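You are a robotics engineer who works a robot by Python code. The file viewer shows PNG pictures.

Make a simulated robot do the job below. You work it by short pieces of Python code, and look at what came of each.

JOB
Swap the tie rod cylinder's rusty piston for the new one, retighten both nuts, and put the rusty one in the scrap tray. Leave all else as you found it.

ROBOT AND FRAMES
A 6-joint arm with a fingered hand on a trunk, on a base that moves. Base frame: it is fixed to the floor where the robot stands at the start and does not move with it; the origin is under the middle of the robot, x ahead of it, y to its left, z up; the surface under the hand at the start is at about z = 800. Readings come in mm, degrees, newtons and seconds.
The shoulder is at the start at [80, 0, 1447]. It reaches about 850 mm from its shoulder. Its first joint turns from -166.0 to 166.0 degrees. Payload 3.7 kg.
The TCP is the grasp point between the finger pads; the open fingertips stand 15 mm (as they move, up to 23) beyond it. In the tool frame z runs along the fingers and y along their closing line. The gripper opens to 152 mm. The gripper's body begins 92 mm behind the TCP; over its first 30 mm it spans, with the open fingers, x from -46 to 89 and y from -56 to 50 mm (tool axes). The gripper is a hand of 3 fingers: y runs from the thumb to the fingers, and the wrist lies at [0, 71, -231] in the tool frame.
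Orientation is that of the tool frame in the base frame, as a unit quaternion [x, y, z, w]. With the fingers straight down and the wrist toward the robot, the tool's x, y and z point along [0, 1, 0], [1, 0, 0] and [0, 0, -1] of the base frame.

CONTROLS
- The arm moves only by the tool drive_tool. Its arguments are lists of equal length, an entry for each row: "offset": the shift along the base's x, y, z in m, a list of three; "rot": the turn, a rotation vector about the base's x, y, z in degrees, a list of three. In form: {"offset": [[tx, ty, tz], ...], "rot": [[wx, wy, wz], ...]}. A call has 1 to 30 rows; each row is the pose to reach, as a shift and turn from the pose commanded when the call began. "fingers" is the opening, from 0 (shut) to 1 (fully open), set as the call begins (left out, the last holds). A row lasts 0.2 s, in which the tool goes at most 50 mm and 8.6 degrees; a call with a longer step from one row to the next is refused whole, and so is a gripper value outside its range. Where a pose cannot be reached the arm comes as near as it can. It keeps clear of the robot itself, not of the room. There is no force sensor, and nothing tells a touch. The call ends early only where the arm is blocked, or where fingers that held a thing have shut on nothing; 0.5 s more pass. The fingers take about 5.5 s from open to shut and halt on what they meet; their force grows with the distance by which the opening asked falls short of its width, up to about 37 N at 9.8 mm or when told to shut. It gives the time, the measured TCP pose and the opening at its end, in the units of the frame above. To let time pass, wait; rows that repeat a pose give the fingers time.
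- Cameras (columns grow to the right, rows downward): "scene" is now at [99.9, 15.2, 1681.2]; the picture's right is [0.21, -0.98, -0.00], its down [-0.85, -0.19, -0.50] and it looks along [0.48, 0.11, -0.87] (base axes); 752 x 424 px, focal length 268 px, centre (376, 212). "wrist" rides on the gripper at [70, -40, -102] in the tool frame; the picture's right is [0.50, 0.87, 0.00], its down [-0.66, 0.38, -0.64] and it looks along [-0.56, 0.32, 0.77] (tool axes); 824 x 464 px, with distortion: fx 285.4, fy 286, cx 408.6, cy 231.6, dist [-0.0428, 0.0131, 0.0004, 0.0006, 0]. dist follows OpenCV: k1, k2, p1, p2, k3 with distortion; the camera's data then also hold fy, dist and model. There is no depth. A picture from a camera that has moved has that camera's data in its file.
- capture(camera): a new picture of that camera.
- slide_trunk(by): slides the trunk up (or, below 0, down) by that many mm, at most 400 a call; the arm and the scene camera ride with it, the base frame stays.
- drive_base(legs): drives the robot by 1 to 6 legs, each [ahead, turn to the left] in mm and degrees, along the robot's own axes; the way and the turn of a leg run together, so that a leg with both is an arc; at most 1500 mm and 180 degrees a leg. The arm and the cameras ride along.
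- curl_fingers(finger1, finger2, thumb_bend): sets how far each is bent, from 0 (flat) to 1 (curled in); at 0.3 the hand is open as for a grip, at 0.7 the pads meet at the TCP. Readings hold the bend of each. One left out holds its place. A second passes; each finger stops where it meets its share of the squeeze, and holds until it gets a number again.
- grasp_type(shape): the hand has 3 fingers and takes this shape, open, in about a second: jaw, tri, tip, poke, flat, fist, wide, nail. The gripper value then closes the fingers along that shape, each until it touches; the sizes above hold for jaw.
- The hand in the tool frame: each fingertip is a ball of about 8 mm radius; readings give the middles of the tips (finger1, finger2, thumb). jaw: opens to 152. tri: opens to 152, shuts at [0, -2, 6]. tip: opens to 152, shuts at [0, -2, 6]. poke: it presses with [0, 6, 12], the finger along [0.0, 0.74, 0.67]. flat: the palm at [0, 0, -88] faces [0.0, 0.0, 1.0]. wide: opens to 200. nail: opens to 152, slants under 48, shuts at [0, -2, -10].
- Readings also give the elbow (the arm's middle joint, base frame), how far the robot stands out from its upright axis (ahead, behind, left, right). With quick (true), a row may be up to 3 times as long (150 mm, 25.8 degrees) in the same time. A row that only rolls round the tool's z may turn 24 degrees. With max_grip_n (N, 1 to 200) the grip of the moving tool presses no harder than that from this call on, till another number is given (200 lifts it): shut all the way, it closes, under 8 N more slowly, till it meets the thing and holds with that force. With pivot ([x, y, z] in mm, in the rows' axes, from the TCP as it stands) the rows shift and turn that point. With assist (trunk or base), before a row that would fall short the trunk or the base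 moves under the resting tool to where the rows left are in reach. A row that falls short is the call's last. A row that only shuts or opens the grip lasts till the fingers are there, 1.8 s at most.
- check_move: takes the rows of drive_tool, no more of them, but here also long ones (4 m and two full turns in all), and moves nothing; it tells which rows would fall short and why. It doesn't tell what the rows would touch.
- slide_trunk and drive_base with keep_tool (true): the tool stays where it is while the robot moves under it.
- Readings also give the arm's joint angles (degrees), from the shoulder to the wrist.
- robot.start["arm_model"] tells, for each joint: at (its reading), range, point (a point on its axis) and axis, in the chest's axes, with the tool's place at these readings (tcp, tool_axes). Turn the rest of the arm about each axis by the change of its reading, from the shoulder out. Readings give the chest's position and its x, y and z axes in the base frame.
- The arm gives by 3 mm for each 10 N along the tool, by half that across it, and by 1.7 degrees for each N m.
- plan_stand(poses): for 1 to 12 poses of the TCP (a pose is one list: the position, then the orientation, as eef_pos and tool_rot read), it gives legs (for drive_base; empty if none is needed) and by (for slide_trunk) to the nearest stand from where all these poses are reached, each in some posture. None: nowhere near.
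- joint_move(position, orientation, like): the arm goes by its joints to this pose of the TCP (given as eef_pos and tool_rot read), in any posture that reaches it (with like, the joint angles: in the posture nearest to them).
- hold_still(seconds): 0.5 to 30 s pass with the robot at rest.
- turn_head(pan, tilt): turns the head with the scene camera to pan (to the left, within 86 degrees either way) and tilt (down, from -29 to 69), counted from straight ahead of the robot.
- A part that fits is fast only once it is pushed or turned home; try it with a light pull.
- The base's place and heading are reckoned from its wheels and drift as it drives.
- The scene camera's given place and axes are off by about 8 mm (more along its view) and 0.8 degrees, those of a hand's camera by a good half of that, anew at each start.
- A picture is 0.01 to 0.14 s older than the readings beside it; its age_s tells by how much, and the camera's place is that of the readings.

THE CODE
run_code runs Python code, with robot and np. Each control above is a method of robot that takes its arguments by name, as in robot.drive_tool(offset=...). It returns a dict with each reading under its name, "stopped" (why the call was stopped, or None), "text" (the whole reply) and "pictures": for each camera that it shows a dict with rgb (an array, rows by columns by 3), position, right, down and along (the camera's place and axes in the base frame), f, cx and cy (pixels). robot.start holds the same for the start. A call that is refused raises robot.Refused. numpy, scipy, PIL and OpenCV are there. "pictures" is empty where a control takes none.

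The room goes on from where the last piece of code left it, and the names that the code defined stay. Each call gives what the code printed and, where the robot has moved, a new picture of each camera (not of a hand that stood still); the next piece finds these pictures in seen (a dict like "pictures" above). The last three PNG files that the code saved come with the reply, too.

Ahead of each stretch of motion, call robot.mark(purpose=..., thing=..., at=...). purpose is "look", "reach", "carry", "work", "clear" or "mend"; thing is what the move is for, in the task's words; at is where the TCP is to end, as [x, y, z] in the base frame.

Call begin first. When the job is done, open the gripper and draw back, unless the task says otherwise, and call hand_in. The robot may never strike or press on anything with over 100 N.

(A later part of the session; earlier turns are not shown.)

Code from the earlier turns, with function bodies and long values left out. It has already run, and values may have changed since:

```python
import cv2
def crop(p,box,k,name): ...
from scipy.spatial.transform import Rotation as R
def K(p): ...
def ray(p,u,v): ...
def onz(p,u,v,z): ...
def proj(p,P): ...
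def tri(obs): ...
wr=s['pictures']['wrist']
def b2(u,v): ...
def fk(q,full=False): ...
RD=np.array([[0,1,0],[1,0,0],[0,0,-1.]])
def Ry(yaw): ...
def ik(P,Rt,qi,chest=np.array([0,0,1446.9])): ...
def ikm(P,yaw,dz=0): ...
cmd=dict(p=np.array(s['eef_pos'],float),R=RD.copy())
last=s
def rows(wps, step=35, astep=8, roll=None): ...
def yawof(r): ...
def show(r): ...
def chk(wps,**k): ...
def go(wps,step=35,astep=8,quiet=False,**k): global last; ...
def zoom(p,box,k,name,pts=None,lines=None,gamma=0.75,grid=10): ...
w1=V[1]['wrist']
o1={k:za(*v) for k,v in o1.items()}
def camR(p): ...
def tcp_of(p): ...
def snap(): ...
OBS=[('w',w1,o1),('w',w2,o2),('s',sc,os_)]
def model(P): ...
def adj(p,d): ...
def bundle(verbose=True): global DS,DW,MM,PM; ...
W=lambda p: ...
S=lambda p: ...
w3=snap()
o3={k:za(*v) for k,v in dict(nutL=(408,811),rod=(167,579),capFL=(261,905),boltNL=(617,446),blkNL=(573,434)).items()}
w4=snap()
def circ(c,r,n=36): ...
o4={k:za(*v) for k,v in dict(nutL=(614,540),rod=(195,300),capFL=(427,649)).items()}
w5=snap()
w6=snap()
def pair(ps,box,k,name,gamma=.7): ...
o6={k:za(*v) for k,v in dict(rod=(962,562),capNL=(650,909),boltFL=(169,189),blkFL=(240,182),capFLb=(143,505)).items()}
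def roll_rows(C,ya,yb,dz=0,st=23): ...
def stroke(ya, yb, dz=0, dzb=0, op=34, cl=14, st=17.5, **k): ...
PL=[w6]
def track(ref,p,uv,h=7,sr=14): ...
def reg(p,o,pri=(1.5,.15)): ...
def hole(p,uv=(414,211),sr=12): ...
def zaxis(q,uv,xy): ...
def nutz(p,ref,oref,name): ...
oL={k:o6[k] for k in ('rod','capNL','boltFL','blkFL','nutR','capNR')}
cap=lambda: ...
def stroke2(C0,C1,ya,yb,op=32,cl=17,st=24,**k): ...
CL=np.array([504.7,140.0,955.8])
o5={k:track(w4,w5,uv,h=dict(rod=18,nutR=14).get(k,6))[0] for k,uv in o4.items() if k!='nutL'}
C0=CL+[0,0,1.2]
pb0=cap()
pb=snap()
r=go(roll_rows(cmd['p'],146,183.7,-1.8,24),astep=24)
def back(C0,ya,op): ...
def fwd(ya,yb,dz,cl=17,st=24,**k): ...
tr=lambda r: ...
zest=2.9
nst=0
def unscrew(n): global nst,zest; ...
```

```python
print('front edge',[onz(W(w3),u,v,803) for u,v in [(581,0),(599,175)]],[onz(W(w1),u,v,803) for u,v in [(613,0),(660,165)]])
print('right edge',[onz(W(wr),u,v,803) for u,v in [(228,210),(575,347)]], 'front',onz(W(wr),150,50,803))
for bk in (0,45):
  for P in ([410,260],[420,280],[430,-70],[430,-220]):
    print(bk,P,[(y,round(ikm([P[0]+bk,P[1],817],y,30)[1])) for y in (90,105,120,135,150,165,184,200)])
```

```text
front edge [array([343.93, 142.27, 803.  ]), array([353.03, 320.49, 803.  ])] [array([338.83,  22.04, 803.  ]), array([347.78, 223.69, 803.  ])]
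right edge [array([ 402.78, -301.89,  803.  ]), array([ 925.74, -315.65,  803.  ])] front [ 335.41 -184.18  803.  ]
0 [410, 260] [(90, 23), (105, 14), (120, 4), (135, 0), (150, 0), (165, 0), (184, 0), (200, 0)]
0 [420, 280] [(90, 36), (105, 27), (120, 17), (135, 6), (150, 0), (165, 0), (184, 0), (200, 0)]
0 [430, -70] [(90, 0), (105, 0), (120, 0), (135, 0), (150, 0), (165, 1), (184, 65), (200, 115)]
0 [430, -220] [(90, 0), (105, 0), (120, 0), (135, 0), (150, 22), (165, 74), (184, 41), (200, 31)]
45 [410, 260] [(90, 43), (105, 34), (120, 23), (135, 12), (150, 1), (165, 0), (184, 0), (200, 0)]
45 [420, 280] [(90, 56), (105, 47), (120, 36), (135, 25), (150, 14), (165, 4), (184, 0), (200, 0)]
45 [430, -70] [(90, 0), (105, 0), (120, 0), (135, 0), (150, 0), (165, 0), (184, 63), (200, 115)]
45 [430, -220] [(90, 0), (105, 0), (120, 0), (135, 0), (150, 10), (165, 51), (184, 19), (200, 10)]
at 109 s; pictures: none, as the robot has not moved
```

```python
def corner(p,uv):
    g=cv2.cvtColor(p['rgb'],cv2.COLOR_RGB2GRAY);return uv
print('card',tri([(W(wr),739,39),(reg(w1,o1),353.6,211),(reg(w3,o3),187,85),(reg(w4,o4),172,107)]))
robot.mark(purpose='carry',thing='left nut',at=[410,270,818])
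C=cmd['p'].copy()
r=go([(C+[0,0,18],183.7,6)]);pb=snap();print(hole(pb))
if abs(r['eef_pos'][2]-cmd['p'][2])<2.5 and abs(hole(pb)[1]-214.9)<2:
    r=go([([490,165,985],184),([440,250,965],184),([412,268,915],184),([410,270,835],184,27)],step=32)
    pc=snap();print(hole(pc))
```

```text
card (array([676.1 ,  19.1 , 805.45]), [array([-2.5, -1.9]), array([-0.5,  0.9]), array([-0.4, -0.2]), array([-0.7,  0.2])])
t 109.8 pos [504.0, 141.5, 979.4] yaw 184.0 tilt [0.4 0.3] gap 22.9 bend [0.65, 0.65, 0.64] stop None
settled [503.44 139.87 979.19] yaw 183.9 tilt [0.3  0.36] cmd [504.7  140.   978.64]
[415.18 214.65]
t 112.3 pos [409.0, 270.4, 835.4] yaw 183.8 tilt [-0.2  0.2] gap 22.9 bend [0.65, 0.65, 0.64] stop None
settled [407.64 270.95 834.76] yaw 183.8 tilt [-0.18  0.27] cmd [410. 270. 835.]
[415.02 214.97]
at 112 s; pictures: scene, wrist
```

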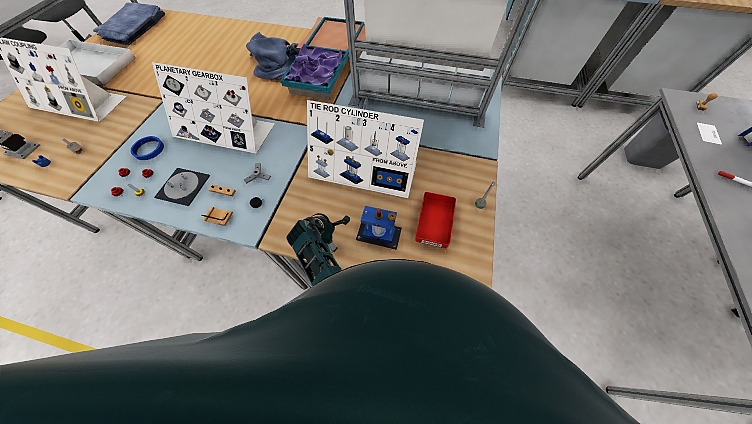

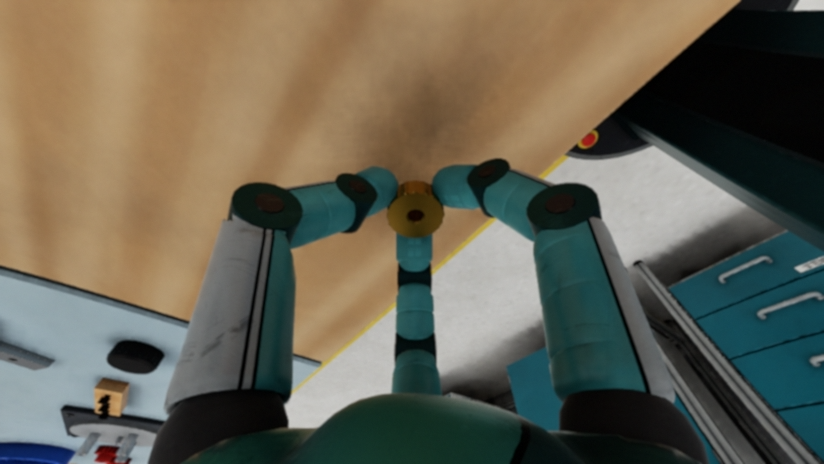

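```python
def edge_pts(p,a,b,n=12,h=5,ch=lambda c:c[...,0]-c[...,2]):
    from scipy.ndimage import map_coordinates
    g=ch(p['rgb'].astype(float));a=np.array(a,float);b=np.array(b,float);d=(b-a)/np.linalg.norm(b-a);nn=np.array([-d[1],d[0]]);out=[]
    ts=np.arange(-h,h+.01,.1)
    for t in np.linspace(0,1,n):
        c=a+(b-a)*t;pr=np.mean([map_coordinates(g,((c+d*k)[None]+ts[:,None]*nn)[:,::-1].T,order=1) for k in (-2,-1,0,1,2)],0)
        gr=np.abs(np.gradient(pr));w=np.clip(gr-.5*gr.max(),0,None);out.append(c+nn*(w*ts).sum()/w.sum())
    return np.array(out)
q6=reg(w6,o6)
e1_=edge_pts(pc,(20,272),(170,316));e2_=edge_pts(w6,(130,258),(175,274));e3_=edge_pts(w6,(305,318),(355,335))
for z in (798,802,806):
    A=np.array([onz(W(pc),*e,z) for e in e1_]);B=np.array([onz(q6,*e,z) for e in np.r_[e2_,e3_]])
    print(z,A.mean(0),np.polyval(np.polyfit(B[:,0],B[:,1],1),A[:,0].mean()))
```

```text
798 [565.12 509.7  798.  ] 509.33285025846243
802 [561.98 501.25 802.  ] 502.8934958711481
806 [558.83 492.8  806.  ] 496.45414148383344
at 112 s; pictures: none, as the robot has not moved
```

```python
r=go([([410,270,822],184),([410,270,815.5],184,3.3)],step=7);pd=snap();print(hole(pd),r['fingertips'])
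```

```text
t 113.6 pos [409.3, 270.5, 815.2] yaw 183.8 tilt [-0.2  0.2] gap 22.9 bend [0.65, 0.65, 0.64] stop None
settled [409.03 271.46 815.09] yaw 183.8 tilt [-0.11  0.18] cmd [410.  270.  815.5]
[414.76 214.88] [[16.1, 9.6, 6.3], [-14.6, 9.1, 5.3], [0.1, -17.3, 5.4]]
at 114 s; pictures: scene, wrist
```

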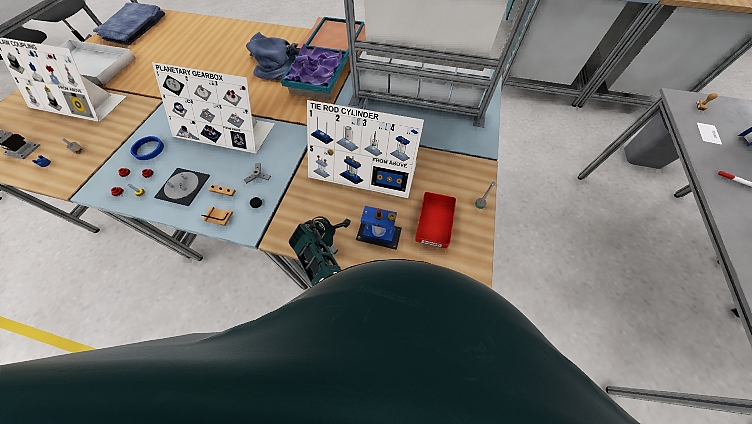

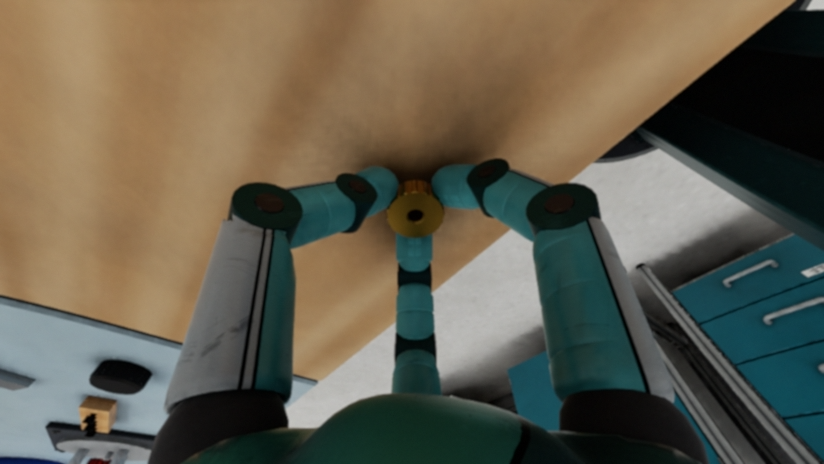

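```python
r=go([([410,270,813.3],184)]);pe=snap();print(hole(pe),r['fingertips'])
for p in (pc,pd,pe):
    a,b={id(pc):((20,272),(170,316))}.get(id(p),((20,301),(165,340)))
    e=edge_pts(p,a,b);print(e.mean(0),[np.array([onz(W(p),*x,z) for x in e]).mean(0)[:2] for z in (796,800)])
```

```text
t 114.3 pos [409.3, 270.4, 814.8] yaw 183.8 tilt [-0.2  0.1] gap 22.8 bend [0.65, 0.65, 0.64] stop None
settled [409.07 271.41 814.64] yaw 183.8 tilt [-0.09  0.15] cmd [410.  270.  813.3]
[414.52 215.33] [[16.4, 9.5, 4.7], [-14.6, 9.1, 5.3], [0.1, -17.3, 5.4]]
[ 95.3  292.99] [array([566.69, 513.92]), array([563.55, 505.47])]
[ 92.97 318.77] [array([556.06, 515.57]), array([552.8 , 505.78])]
[ 92.79 319.4 ] [array([555.84, 515.49]), array([552.59, 505.67])]
at 114 s; pictures: scene, wrist
```

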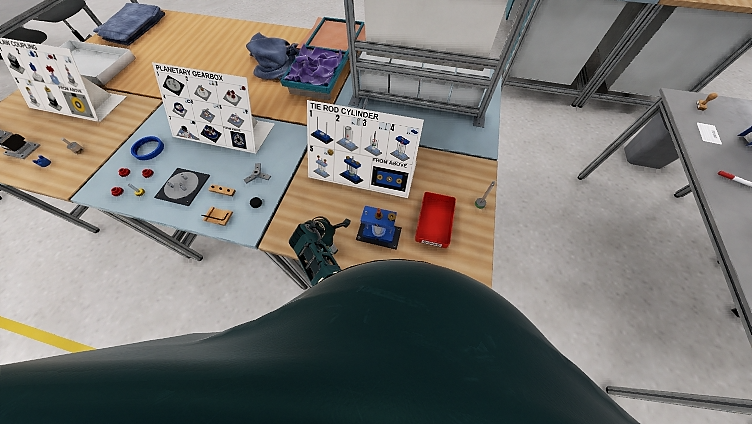

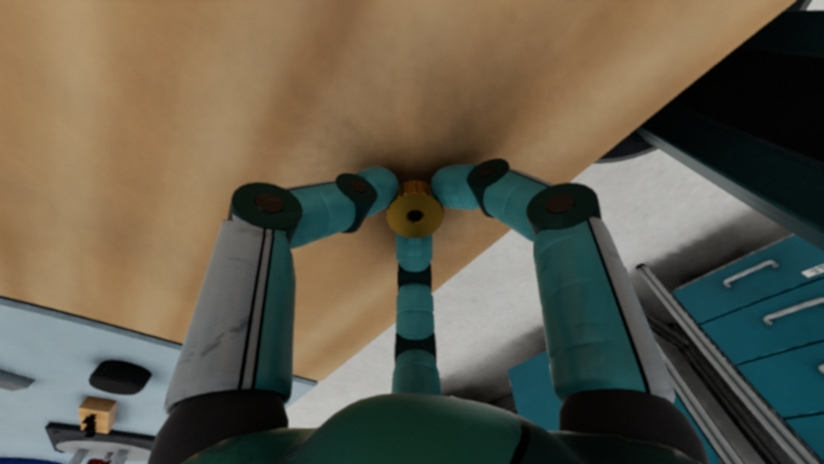

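```python
robot.mark(purpose='clear',thing='left nut',at=[415,270,880])
C=cmd['p'].copy()
r=go([(C+[0,0,1.7],184),(C+[0,0,1.7],184)],fingers=46/152);nL_tab=snap();print(hole(nL_tab),tr(r))
r=go([([410,270,840],184),([420,268,930],180),([510,215,1025],150)],step=38)
robot.mark(purpose='reach',thing='right nut',at=[500,57,956])
print(r['robot x, y, heading'])
def base(legs):
    global last
    b0=np.array(last['robot x, y, heading']);r=robot.drive_base(legs=legs);last=r;b1=np.array(r['robot x, y, heading'])
    Rz=R.from_euler('z',b1[2]-b0[2],degrees=True).as_matrix()
    cmd['p']=Rz@(cmd['p']-np.r_[b0[:2],0])+np.r_[b1[:2],0];cmd['R']=Rz@cmd['R']
    show(r);print(b0,b1,cmd['p'],r['chest position']);return r
r=base([[-45,0]]);pf=snap()
```

```text
t 115.2 pos [408.9, 270.8, 814.8] yaw 183.7 tilt [-0.2  0.2] gap 30.4 bend [0.63, 0.63, 0.62] stop None
settled [408.57 270.21 815.84] yaw 183.9 tilt [-0.19  0.24] cmd [410. 270. 815.]
[413.99 213.78] [22.3 21.9 22.3]
t 117.5 pos [511.4, 216.4, 1026.0] yaw 149.9 tilt [0.3 0. ] gap 48.0 bend [0.58, 0.58, 0.58] stop None
[-3.0, -1.2, -0.1]
t 118.9 pos [461.3, 214.7, 1028.1] yaw 149.9 tilt [ 0.3 -0.1] gap 48.0 bend [0.58, 0.58, 0.58] stop None
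[-3.  -1.2 -0.1] [-46.   -0.4   0.2] [ 465.86  218.48 1025.  ] [-49.9, 0.9, 1477.4]
settled [ 461.01  215.37 1028.57] yaw 150.1 tilt [ 0.39 -0.02] cmd [ 465.86  218.48 1025.  ]
at 119 s; pictures: scene, wrist
```

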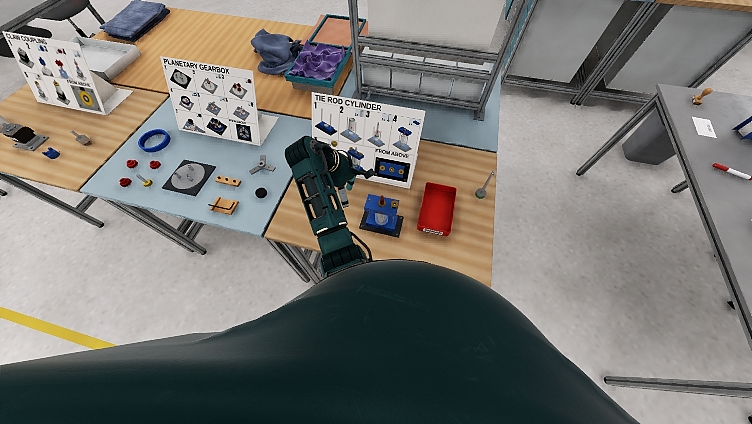

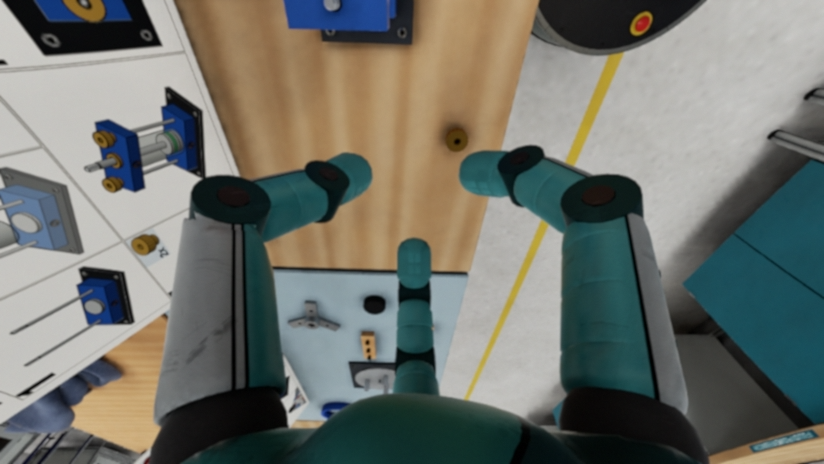

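```python
cmd['p']=np.array([461.5,214.5,1027.3]);cmd['R']=Ry(150)
print([ (k,proj(W(pf),MM[k])[0]) for k in ('boltNL','boltFL','capFL','capNL')],proj(W(pf),[409,270.7,817.5]))
wp=[([495,90,1022],112),([499.8,57,1015],98),([499.8,57,987],75)]
chk(wp+[([500,57,956],52)])
r=go(wp,fingers=42/152)
w7=snap()
za=zoom(W(w7),(340,40,570,250),5,'a.png',pts=list(MM.values()))
```

```text
[('boltNL', array([403.28,  33.45])), ('boltFL', array([331.15,  30.92])), ('capFL', array([289.77,  26.8 ])), ('capNL', array([387.81,  29.88]))] [[456.58 142.08]]
13 every row is in reach
fingertips at the last pose, as now bent (base frame): [[491.0, 88.0, 948.0], [534.0, 54.0, 948.0], [484.0, 33.0, 948.0]]
t 121.5 pos [502.1, 57.4, 986.0] yaw 75.1 tilt [-0.  -0.1] gap 41.7 bend [0.59, 0.59, 0.59] stop None
settled [502.43  57.62 985.99] yaw 75.1 tilt [ 0.18 -0.14] cmd [499.8  57.  987. ]
at 121 s; pictures: scene, wrist, a.png
```

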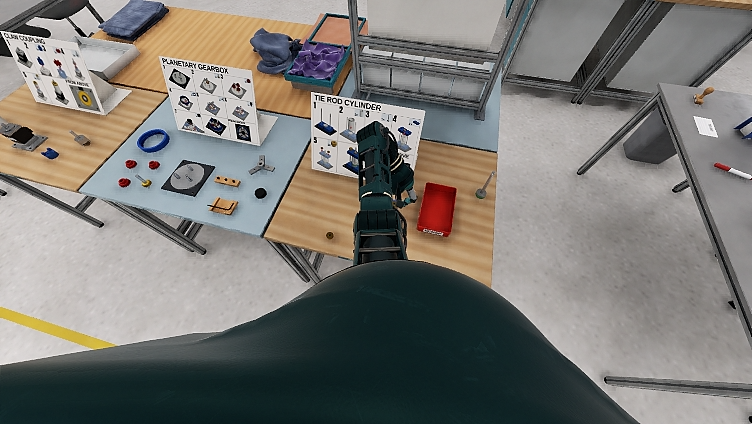

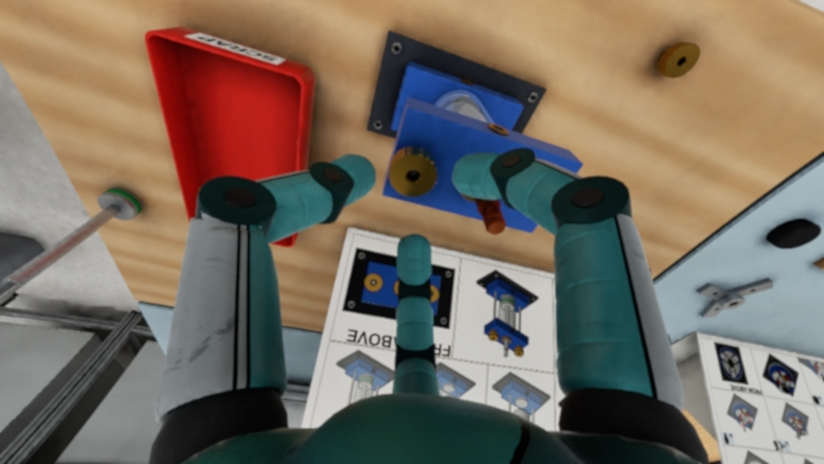

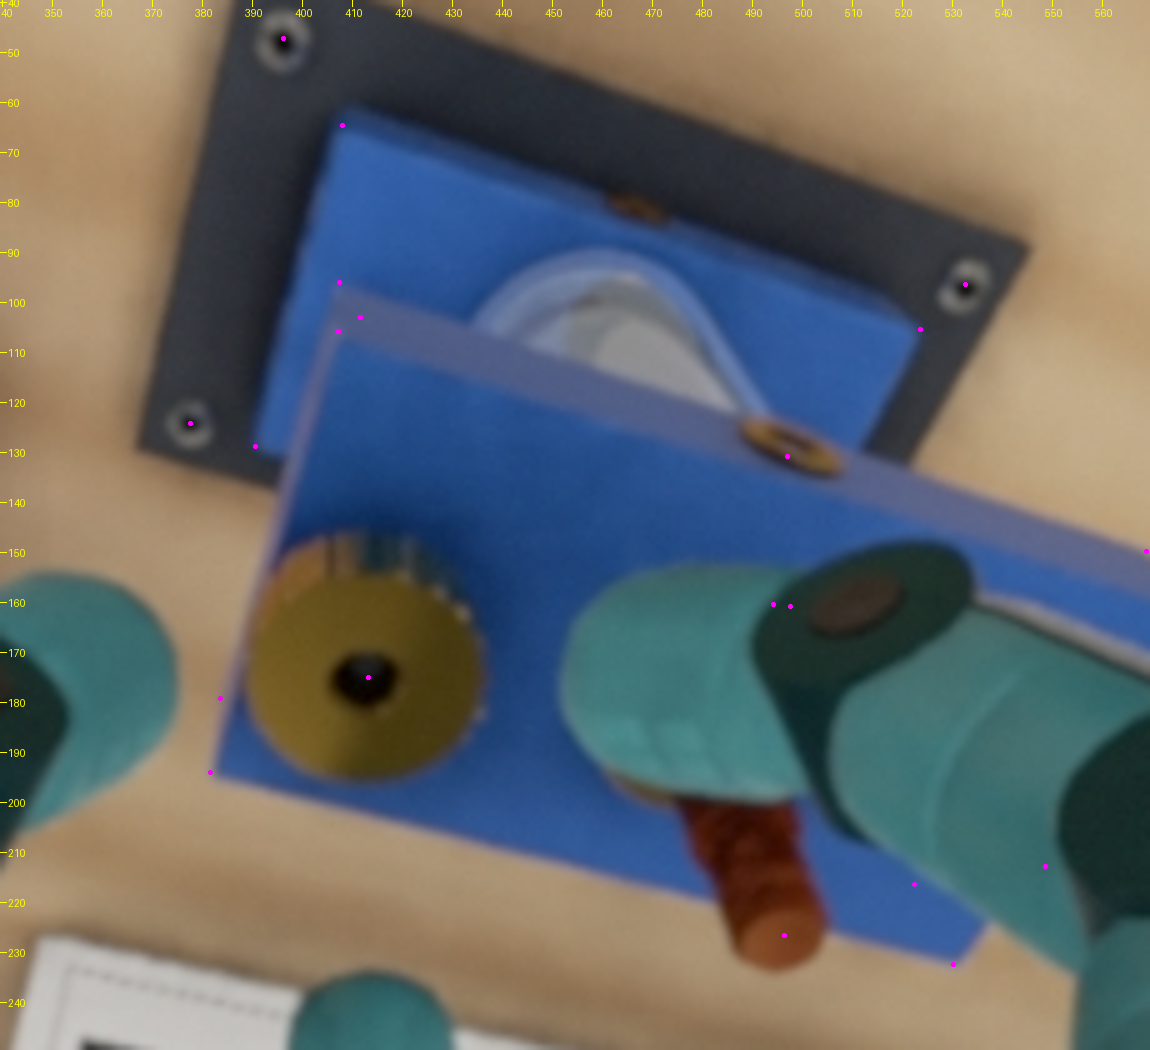

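```python
o7={k:za(*v) for k,v in dict(nutR=(365,679),rod=(780,939),capFR=(209,775),capFL=(958,966),capNR=(337,334),capNRb=(338,285),blkNR=(342,127),blkNL=(921,331),blkFR=(253,448),boltNR=(283,42),boltNL=(965,287),boltFR=(189,425)).items()}
OBS.append(('w',w7,o7));bundle()
cmd['p']=np.array([502.3,57.5,986.0])
CRt=np.array([500.2,57.2,956.3])
r=go([(CRt,53)],step=10);w8=snap()
za=zoom(W(w8),(350,50,620,300),4,'a.png',pts=list(MM.values()))
print(hole(w8))
```

```text
0 w rms 0.30 worst nutL 0.9 [-0.23 -0.04  0.11 -0.02 -0.06  0.04]
1 w rms 0.42 worst blkNR 1.0 [ 0.48  0.2   0.13 -0.06  0.1   0.04]
2 s rms 0.18 worst capFR 0.3 [-0.    0.01  0.01 -0.01 -0.01  0.01]
3 w rms 0.42 worst capFR 0.9 [-0.24  0.17 -0.42  0.06 -0.01  0.02]
4 w rms 0.37 worst rod 0.9 [ 0.28 -0.47  0.18 -0.04  0.04 -0.01]
5 w rms 0.42 worst nutR 0.9 [-0.08 -0.07 -0.38  0.07  0.   -0.05]
6 w rms 0.24 worst capFL 0.9 [ 0.11 -0.1   0.07  0.03 -0.02 -0.  ]
tips [ 0.21  1.35  0.35 -0.44 -0.9  -1.44  0.51  2.81 -2.38  1.68 -0.23 -1.89]
x 500.9(0.3), y 98.5(0.4), a -2.2(0.2), s 41.7(0.2), zn 958.9(0.9), zr 986.9(0.9), zc 941.5(0.9), zcb 923.2(1.0), L 53.5(0.2), W 27.7(0.1), zb 830.9(1.3), zbolt 811.6(1.3), bx 34.1(0.2), by 65.9(0.3)
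DW [-1.99  5.32 -1.37 -0.12 -0.1   0.26] [0.38 0.46 0.84 0.1  0.14 0.16] DS [-0.02  5.16  3.86 -0.58 -0.25  0.26]
[499.37  56.75 958.87] [502.52 140.15 958.87]
t 122.7 pos [500.7, 56.9, 957.2] yaw 53.2 tilt [-0.1  0. ] gap 41.8 bend [0.59, 0.59, 0.59] stop None
settled [501.53  55.93 955.79] yaw 53.0 tilt [0.   0.07] cmd [500.2  57.2 956.3]
[411.77 212.23]
at 123 s; pictures: scene, wrist, a.png
```

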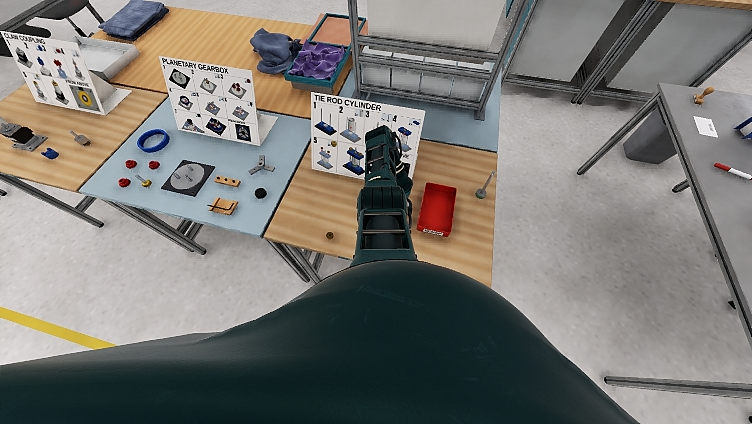

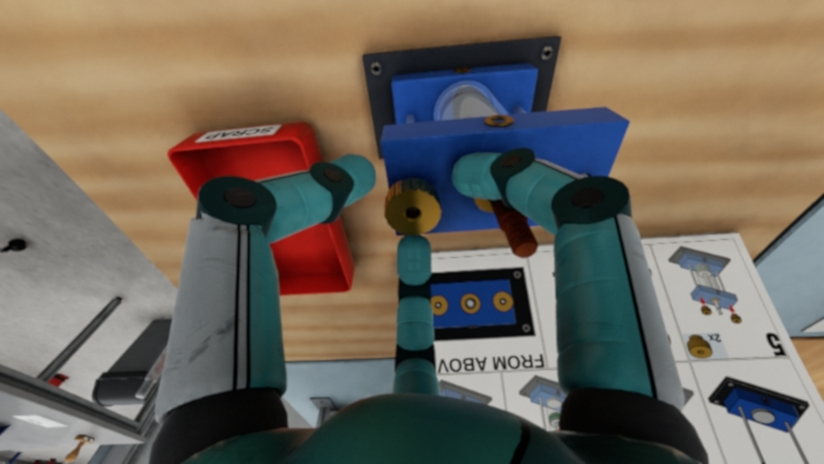

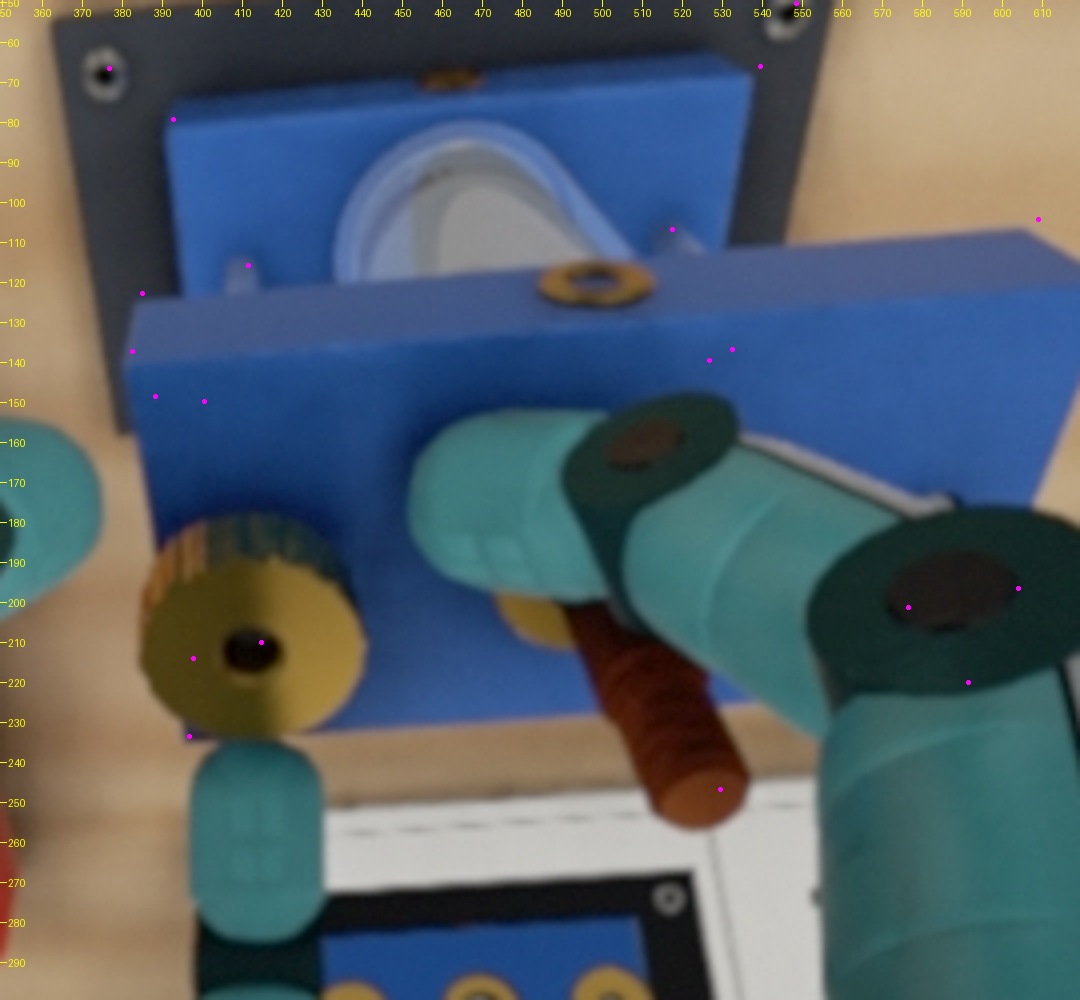

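```python
o8={k:za(*v) for k,v in dict(capNR=(124,363),capNRb=(134,303),capNLb=(1025,228),blkNR=(165,128),blkNL=(752,76),boltNR=(104,74),boltNL=(787,13)).items()}
print(nutz(w8,w8,o8,'nutR'))
robot.mark(purpose='work',thing='right nut',at=[500,56.6,956.3])
CRt=np.array([500.1,56.6,956.3])
go([(CRt,52.5),(CRt,52.5)],fingers=14/152,max_grip_n=200);pa=cap()
r=go([(CRt,123.5)],astep=12);w9=snap();print(hole(pa),hole(w9),r['fingertips'])
pair([pa,w9],(365,160,465,260),6,'b.png')
za=zoom(W(w9),(330,40,520,320),4,'a.png',pts=list(MM.values()))
```

```text
(np.float64(-0.12), np.float64(-0.33), array([411.8, 212.2]), 7)
t 124.2 pos [500.3, 57.0, 953.8] yaw 52.4 tilt [-0.  -0.5] gap 24.9 bend [0.66, 0.66, 0.63] stop None
t 125.8 pos [500.1, 56.6, 954.1] yaw 123.5 tilt [-0.2 -0.3] gap 24.8 bend [0.66, 0.66, 0.64] stop None
settled [499.61  55.98 955.2 ] yaw 123.5 tilt [-0.01 -0.24] cmd [500.1  56.6 956.3]
[412.49 214.93] [413.76 214.14] [[14.5, 9.0, 4.5], [-14.6, 8.6, 4.6], [0.6, -18.0, 3.8]]
at 126 s; pictures: scene, wrist, b.png, a.png
```

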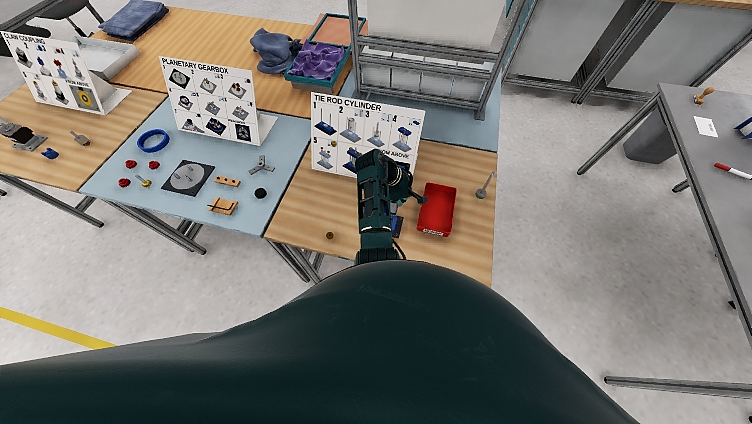

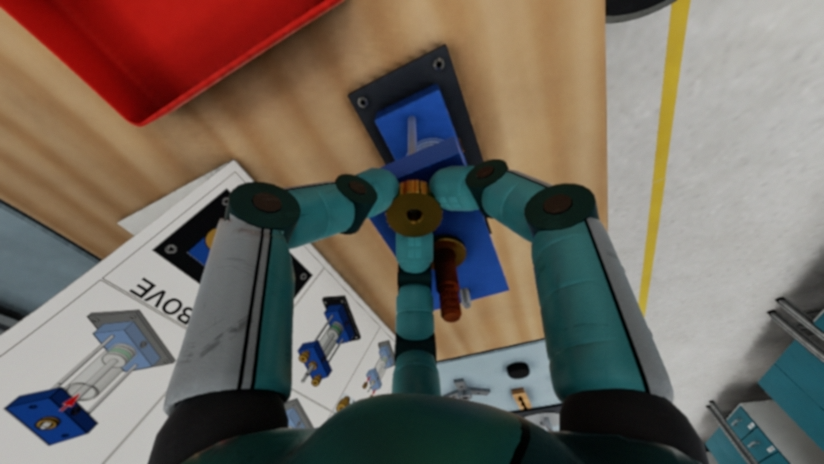

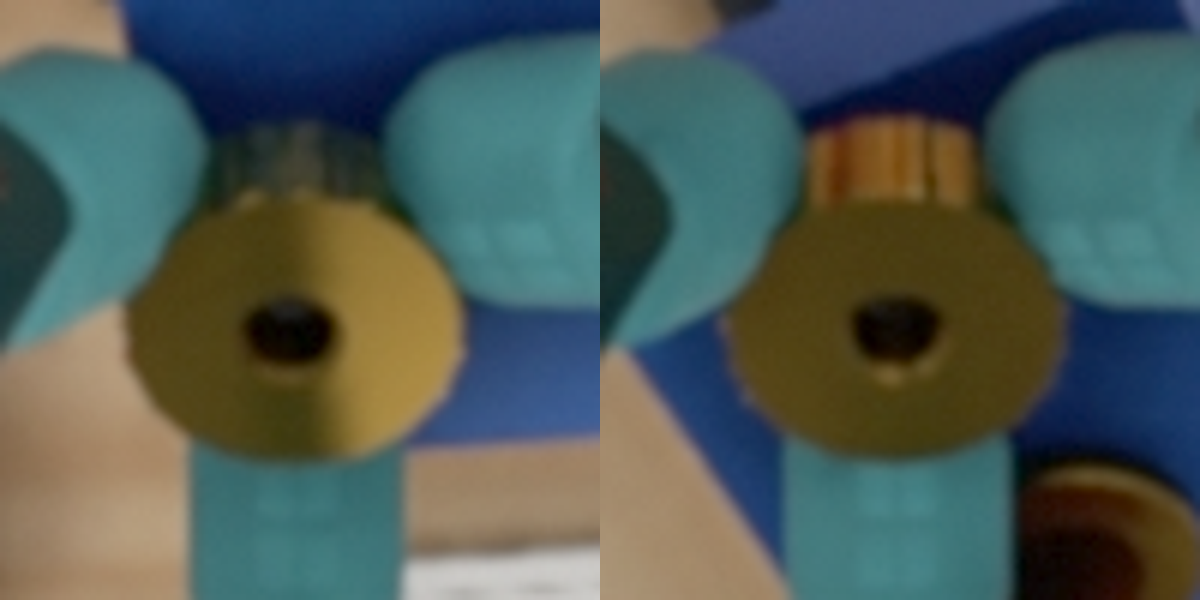

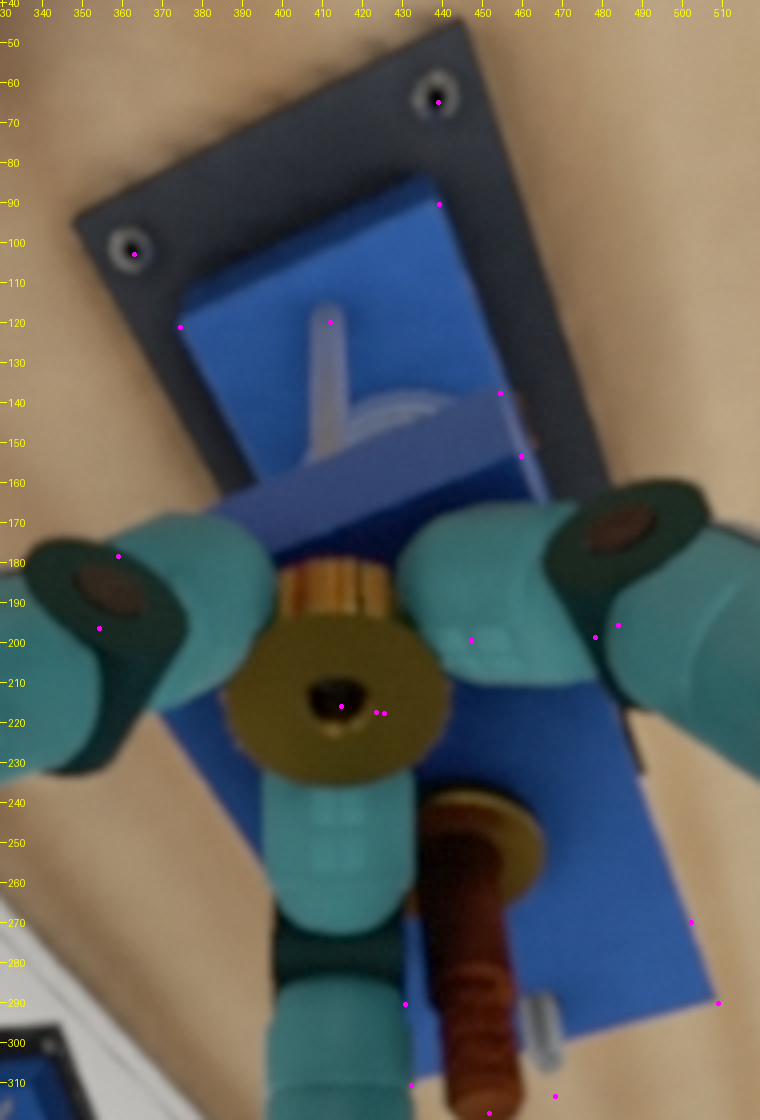

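```python
o9={k:za(*v) for k,v in dict(capNL=(717,998),blkNR=(438,198),blkFR=(178,322),boltNR=(436,96),boltFR=(131,250)).items()}
print(*nutz(w9,w9,o9,'nutR'))
zest=.3;nst=1;PR=[w9]
def unscrewR(n,pull=1.0,op=42):
    global nst,zest
    for i in range(n):
        r0=back(CRt+[0,0,zest],52.5,op);m0=nutz(cap(),w8,o8,'nutR')
        r=fwd(52.5,123.5,pull,max_grip_n=15);nst+=1
        PR.append(cap());m=nutz(PR[-1],w9,o9,'nutR');print(r['clock'],nst,'open',tr(r0),*m0,'| held',*m,r['finger_gap'],round(cmd['p'][2]-r['eef_pos'][2],1))
        if m[0]-m0[0]>1.8 or r['stopped'] or r0['stopped'] or r['finger_gap']>27: break
        zest=.5*(zest+.3)+.5*(m0[0]+.4)
    pair(PR[-3:],(375,165,455,245),6,'a.png')
unscrewR(1,op=45);unscrewR(2)
```

```text
0.1 -0.07 [413.8 214.1] 5
130.0 2 open [31.9 30.9 30.2] 0.9 -0.46 [414.6 211.3] 7 | held 0.2 -0.01 [413.8 210.2] 5 22.7 1.9
134.1 3 open [28.9 29.  28.9] 0.92 -0.5 [413.3 211.1] 7 | held 0.4 -0.01 [414.4 208.9] 5 24.8 -0.5
138.6 4 open [28.8 28.2 28.9] 0.91 -0.38 [413.  210.8] 7 | held 0.75 -0.26 [414.5 211.5] 5 25.4 2.2
at 139 s; pictures: scene, wrist, a.png
```

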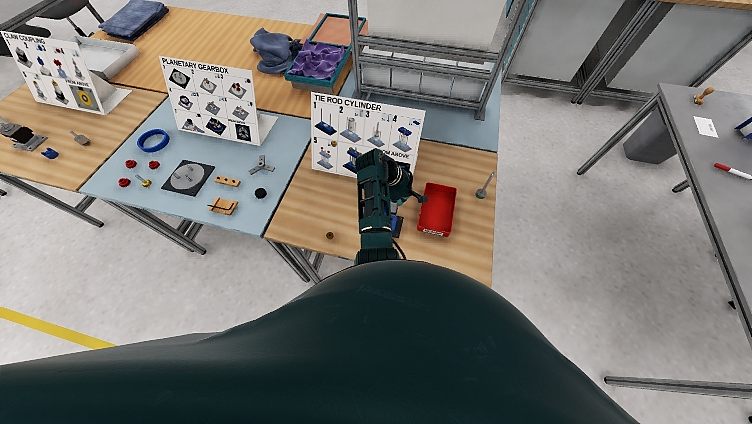

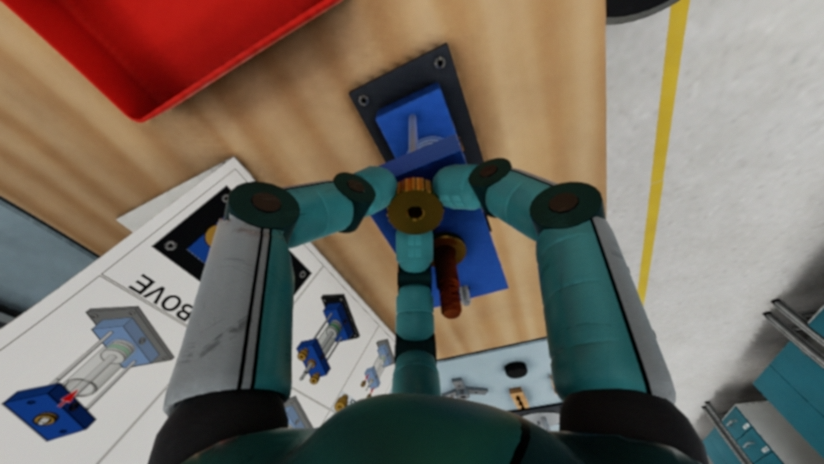

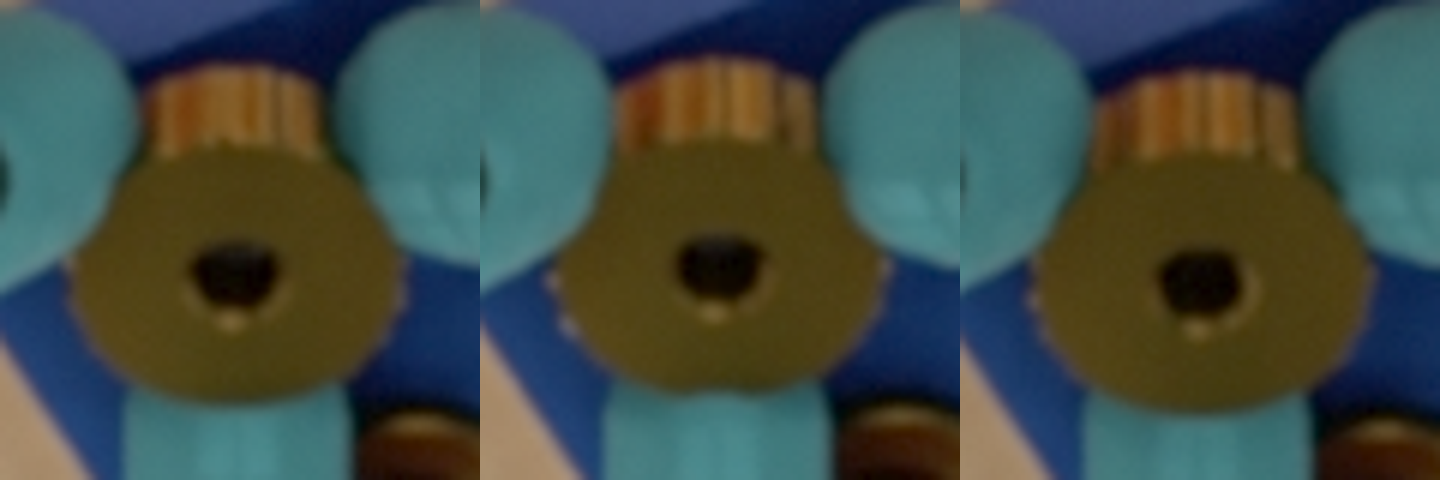

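```python
zest=.8
def unscrewR(n,op=42):
    global nst,zest
    for i in range(n):
        r0=back(CRt+[0,0,zest-1.2],52.5,op);m0=nutz(cap(),w8,o8,'nutR')
        r=fwd(52.5,123.5,.6 if zest<2.3 else 2.7,max_grip_n=15);nst+=1
        PR.append(cap());m=nutz(PR[-1],w9,o9,'nutR');print(r['clock'],nst,'open',tr(r0),*m0,'| held',*m,r['finger_gap'],round(cmd['p'][2]-r['eef_pos'][2],1))
        if m[0]-zest>1.4 or r['stopped'] or r0['stopped'] or r['finger_gap']>27.5: break
        zest=.5*(zest+.27)+.5*m[0]
    pair(PR[-3:],(375,165,455,245),6,'a.png')
unscrewR(10)
```

```text
142.6 5 open [28.6 29.7 28.9] 1.35 -0.51 [413.6 214. ] 7 | held 0.74 0.37 [413.7 212.8] 5 29.7 1.3
at 143 s; pictures: scene, wrist, a.png
```

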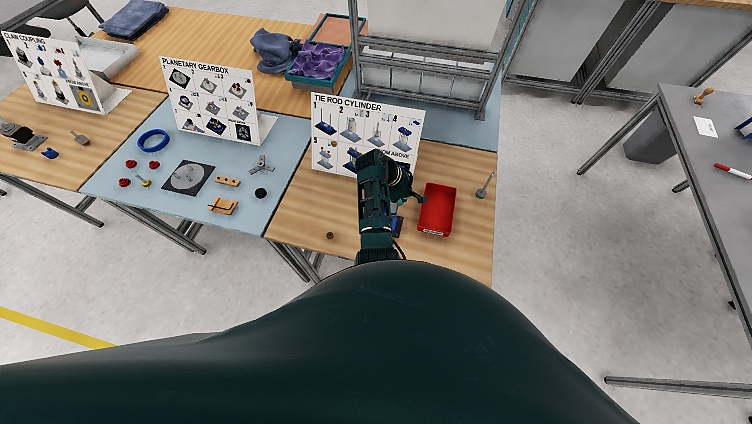

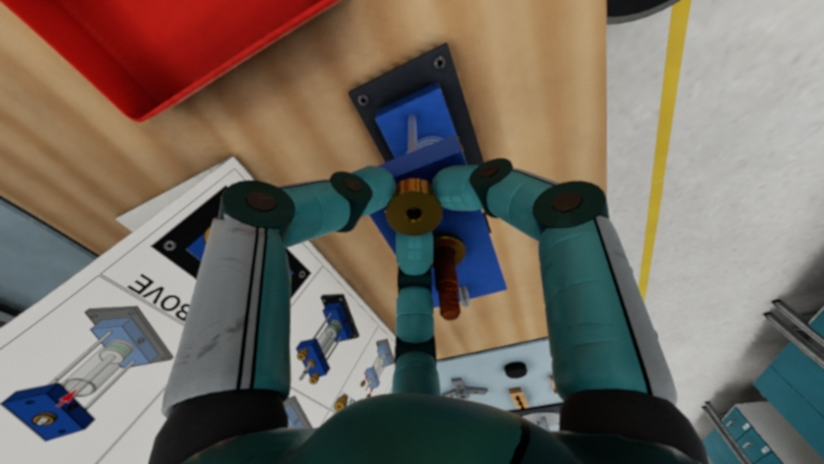

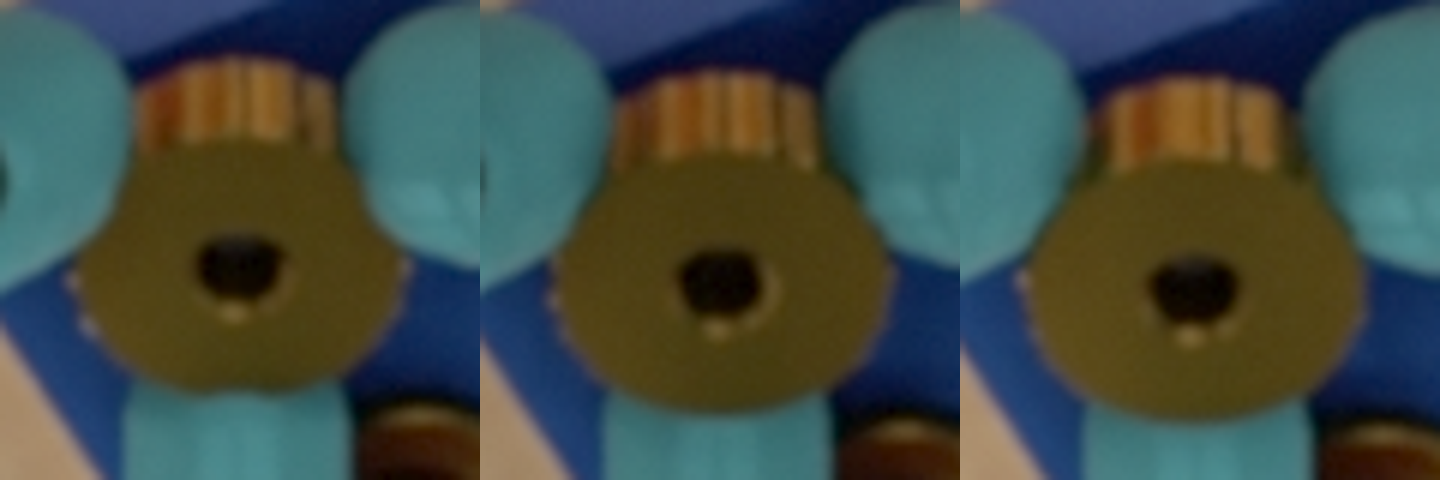

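```python
print(last['fingertips'],last['bend'])
PO=[]
def unscrewR(n):
    global nst,zest
    for i in range(n):
        r0=back(CRt+[0,0,zest-1.0],52.5,max(42,last['finger_gap']+18));PO.append(cap());m0=nutz(PO[-1],w8,o8,'nutR')
        r=fwd(52.5,123.5,.6 if zest<2.3 else 2.7,cl=15,max_grip_n=18);nst+=1
        PR.append(cap());m=nutz(PR[-1],w9,o9,'nutR');print(r['clock'],nst,'open',tr(r0),*m0,'| held',*m,r['finger_gap'],tr(r),round(cmd['p'][2]-r['eef_pos'][2],1))
        if m[0]-zest>1.4 or r['stopped'] or r0['stopped']: break
        zest=.5*(zest+.27)+.5*m[0]
    pair(PR[-3:],(375,165,455,245),6,'a.png');pair(([w8]+PO)[-3:],(375,165,455,245),6,'b.png')
unscrewR(3)
```

```text
[[16.2, 8.6, 4.3], [-14.7, 9.7, 3.9], [0.6, -18.8, 4.3]] [0.66, 0.66, 0.63]
Traceback (most recent call last):
  File "code22", line 30, in nutz
    q=reg(p,o);h=hole(p);z,e=zaxis(q,h,MM[name])
  File "code22", line 12, in reg
    r=least_squares(lambda d:np.r_[(proj(adj(q,d),X)-U).ravel()/.5,d[:3]/pri[0],d[3:]/pri[1]],np.zeros(6),loss='soft_l1')
  File "code22", line 12, in <lambda>
    r=least_squares(lambda d:np.r_[(proj(adj(q,d),X)-U).ravel()/.5,d[:3]/pri[0],d[3:]/pri[1]],np.zeros(6),loss='soft_l1')
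                                    ~~~~^^^^^^^^^^^^
  File "code2", line 15, in proj
    P=np.atleast_2d(P)-p['position']
      ~~~~~~~~~~~~~~~~^~~~~~~~~~~~~~
ValueError: operands could not be broadcast together with shapes (1,0) (3,)
at 145 s; pictures: scene, wrist
```

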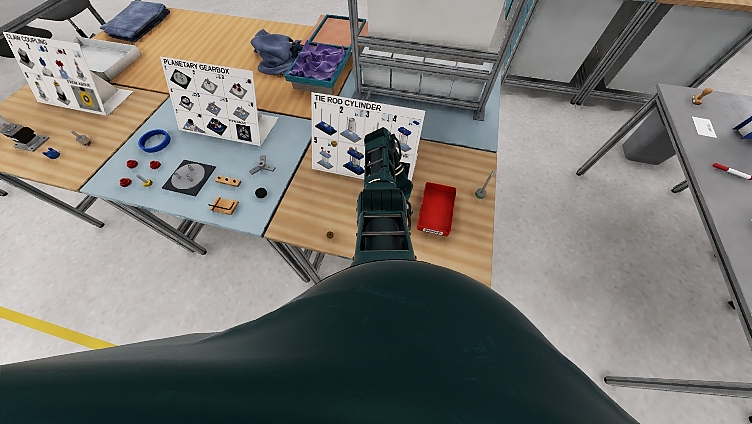

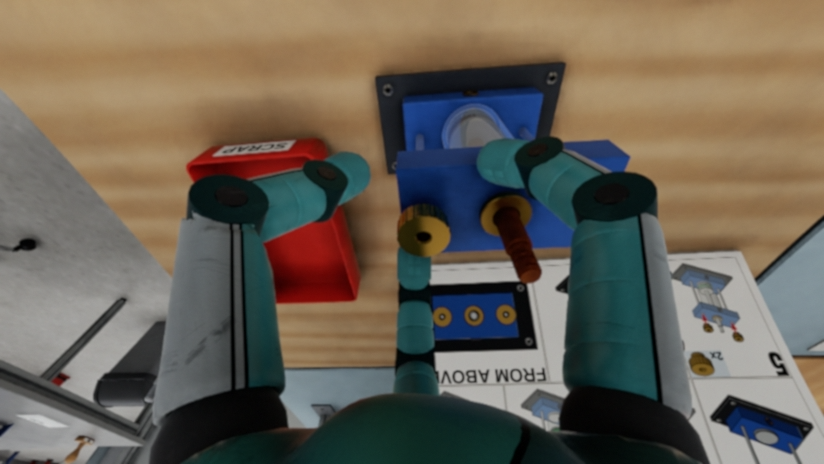

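```python
print(last['text']);pa=snap()
za=zoom(W(pa),(350,50,650,310),4,'a.png',pts=list(MM.values()))
```

```text
clock: 144.8
eef_pos: [488.2, 53.4, 955.5]
tool_rot: [0.313, 0.95, -0.011, -0.009]
finger_gap: 51.3
shape: jaw
bend: [0.52, 0.57, 0.57]
fingertips: [[34.9, 20.0, 7.7], [-28.3, 16.5, 6.1], [-0.6, -31.7, 5.6]]
joint angles: [-12.8, 45.0, 0.0, 35.2, -27.4, -112.1, -44.2]
elbow: [296.2, 56.8, 1259.2]
joints allow a turn about the tool's z of: [10.0, -120.0]
trunk travel left (down, up): [-837.0, 3.0]
robot x, y, heading: [-46.1, -0.4, 0.2]
stands out: [636.0, 268.0, 304.0, 304.0]
chest position: [-50.5, -0.9, 1477.0]
chest axes: [[1.0, -0.0004, 0.0042], [0.0004, 1.0, 0.0005], [-0.0042, -0.0005, 1.0]]
head pan, tilt: [12.3, 60.3]
settled [487.15  53.15 956.18] yaw 53.6 tilt [-1.37 -0.89] cmd [500.1  56.6 956.1]
at 145 s; pictures: a.png
```

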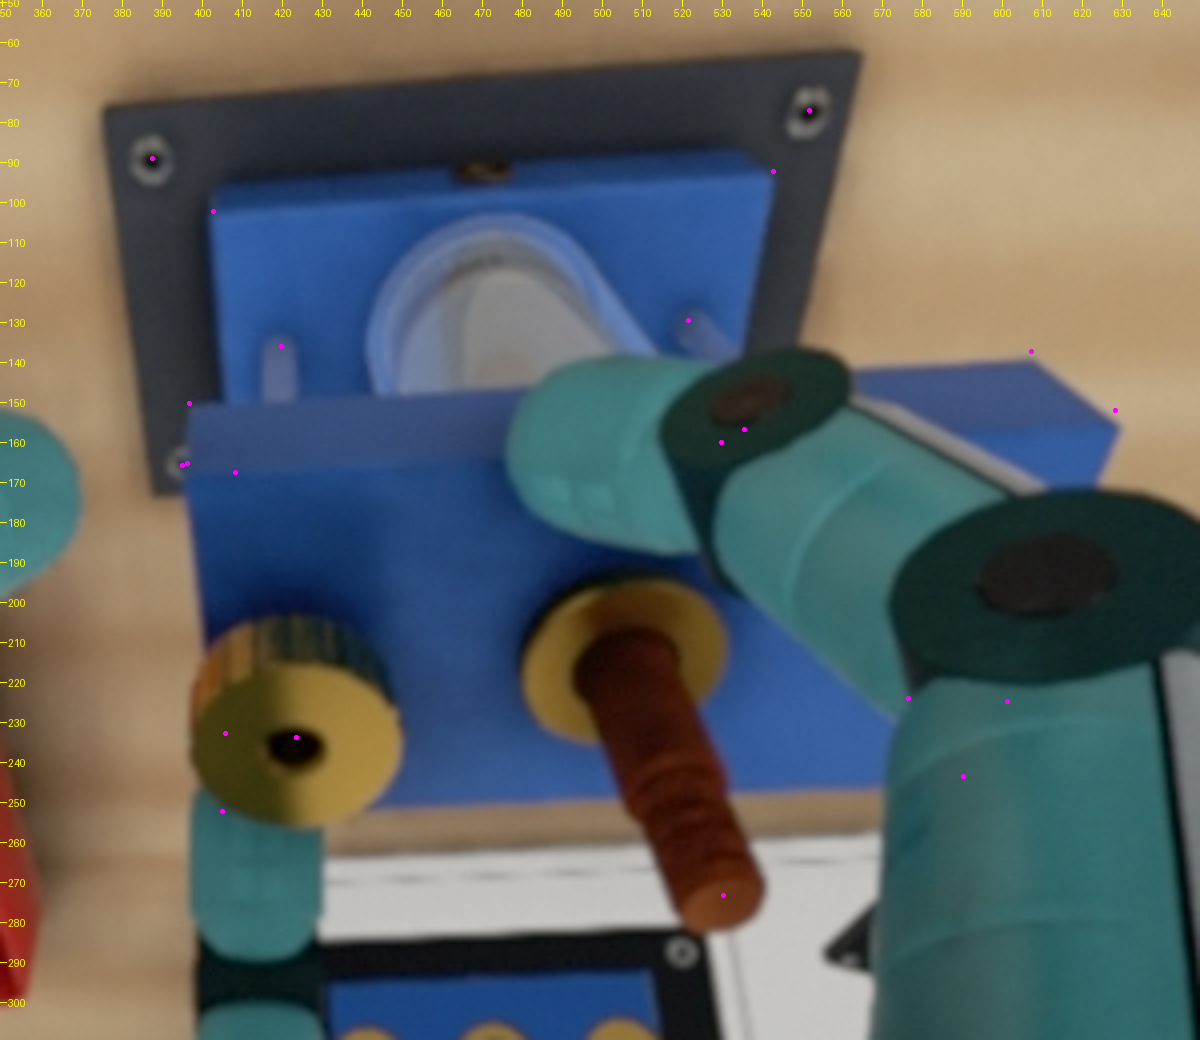

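```python
robot.mark(purpose='mend',thing='right nut',at=[500,56.6,957.5])
C=cmd['p'].copy()
r=go([(C+[0,0,1],69),(C+[0,0,6],77)],astep=8.5);print(r['fingertips'])
if np.linalg.norm(np.array(r['eef_pos'])-cmd['p'])<3:
    r=go([(C+[0,0,5],52.5),(C+[0,0,1.3],52.5)],astep=8.5,fingers=40/152);print(r['fingertips'])
    PO.append(snap());print(*nutz(PO[-1],w8,o8,'nutR'))
```

```text
t 146.6 pos [501.4, 56.9, 961.0] yaw 77.0 tilt [ 0.1 -0.1] gap 49.2 bend [0.57, 0.58, 0.57] stop None
[[27.7, 16.0, 5.1], [-28.3, 16.5, 6.1], [-0.6, -31.7, 5.6]]
t 148.3 pos [501.5, 57.0, 956.2] yaw 52.4 tilt [ 0.1 -0. ] gap 41.0 bend [0.6, 0.59, 0.59] stop None
[[24.1, 14.1, 5.8], [-25.4, 13.5, 6.4], [-0.2, -28.1, 6.0]]
settled [500.85  56.72 957.73] yaw 52.4 tilt [ 0.3  -0.06] cmd [500.1  56.6 957.4]
1.64 -0.08 [412.9 212.5] 7
at 148 s; pictures: scene, wrist
```

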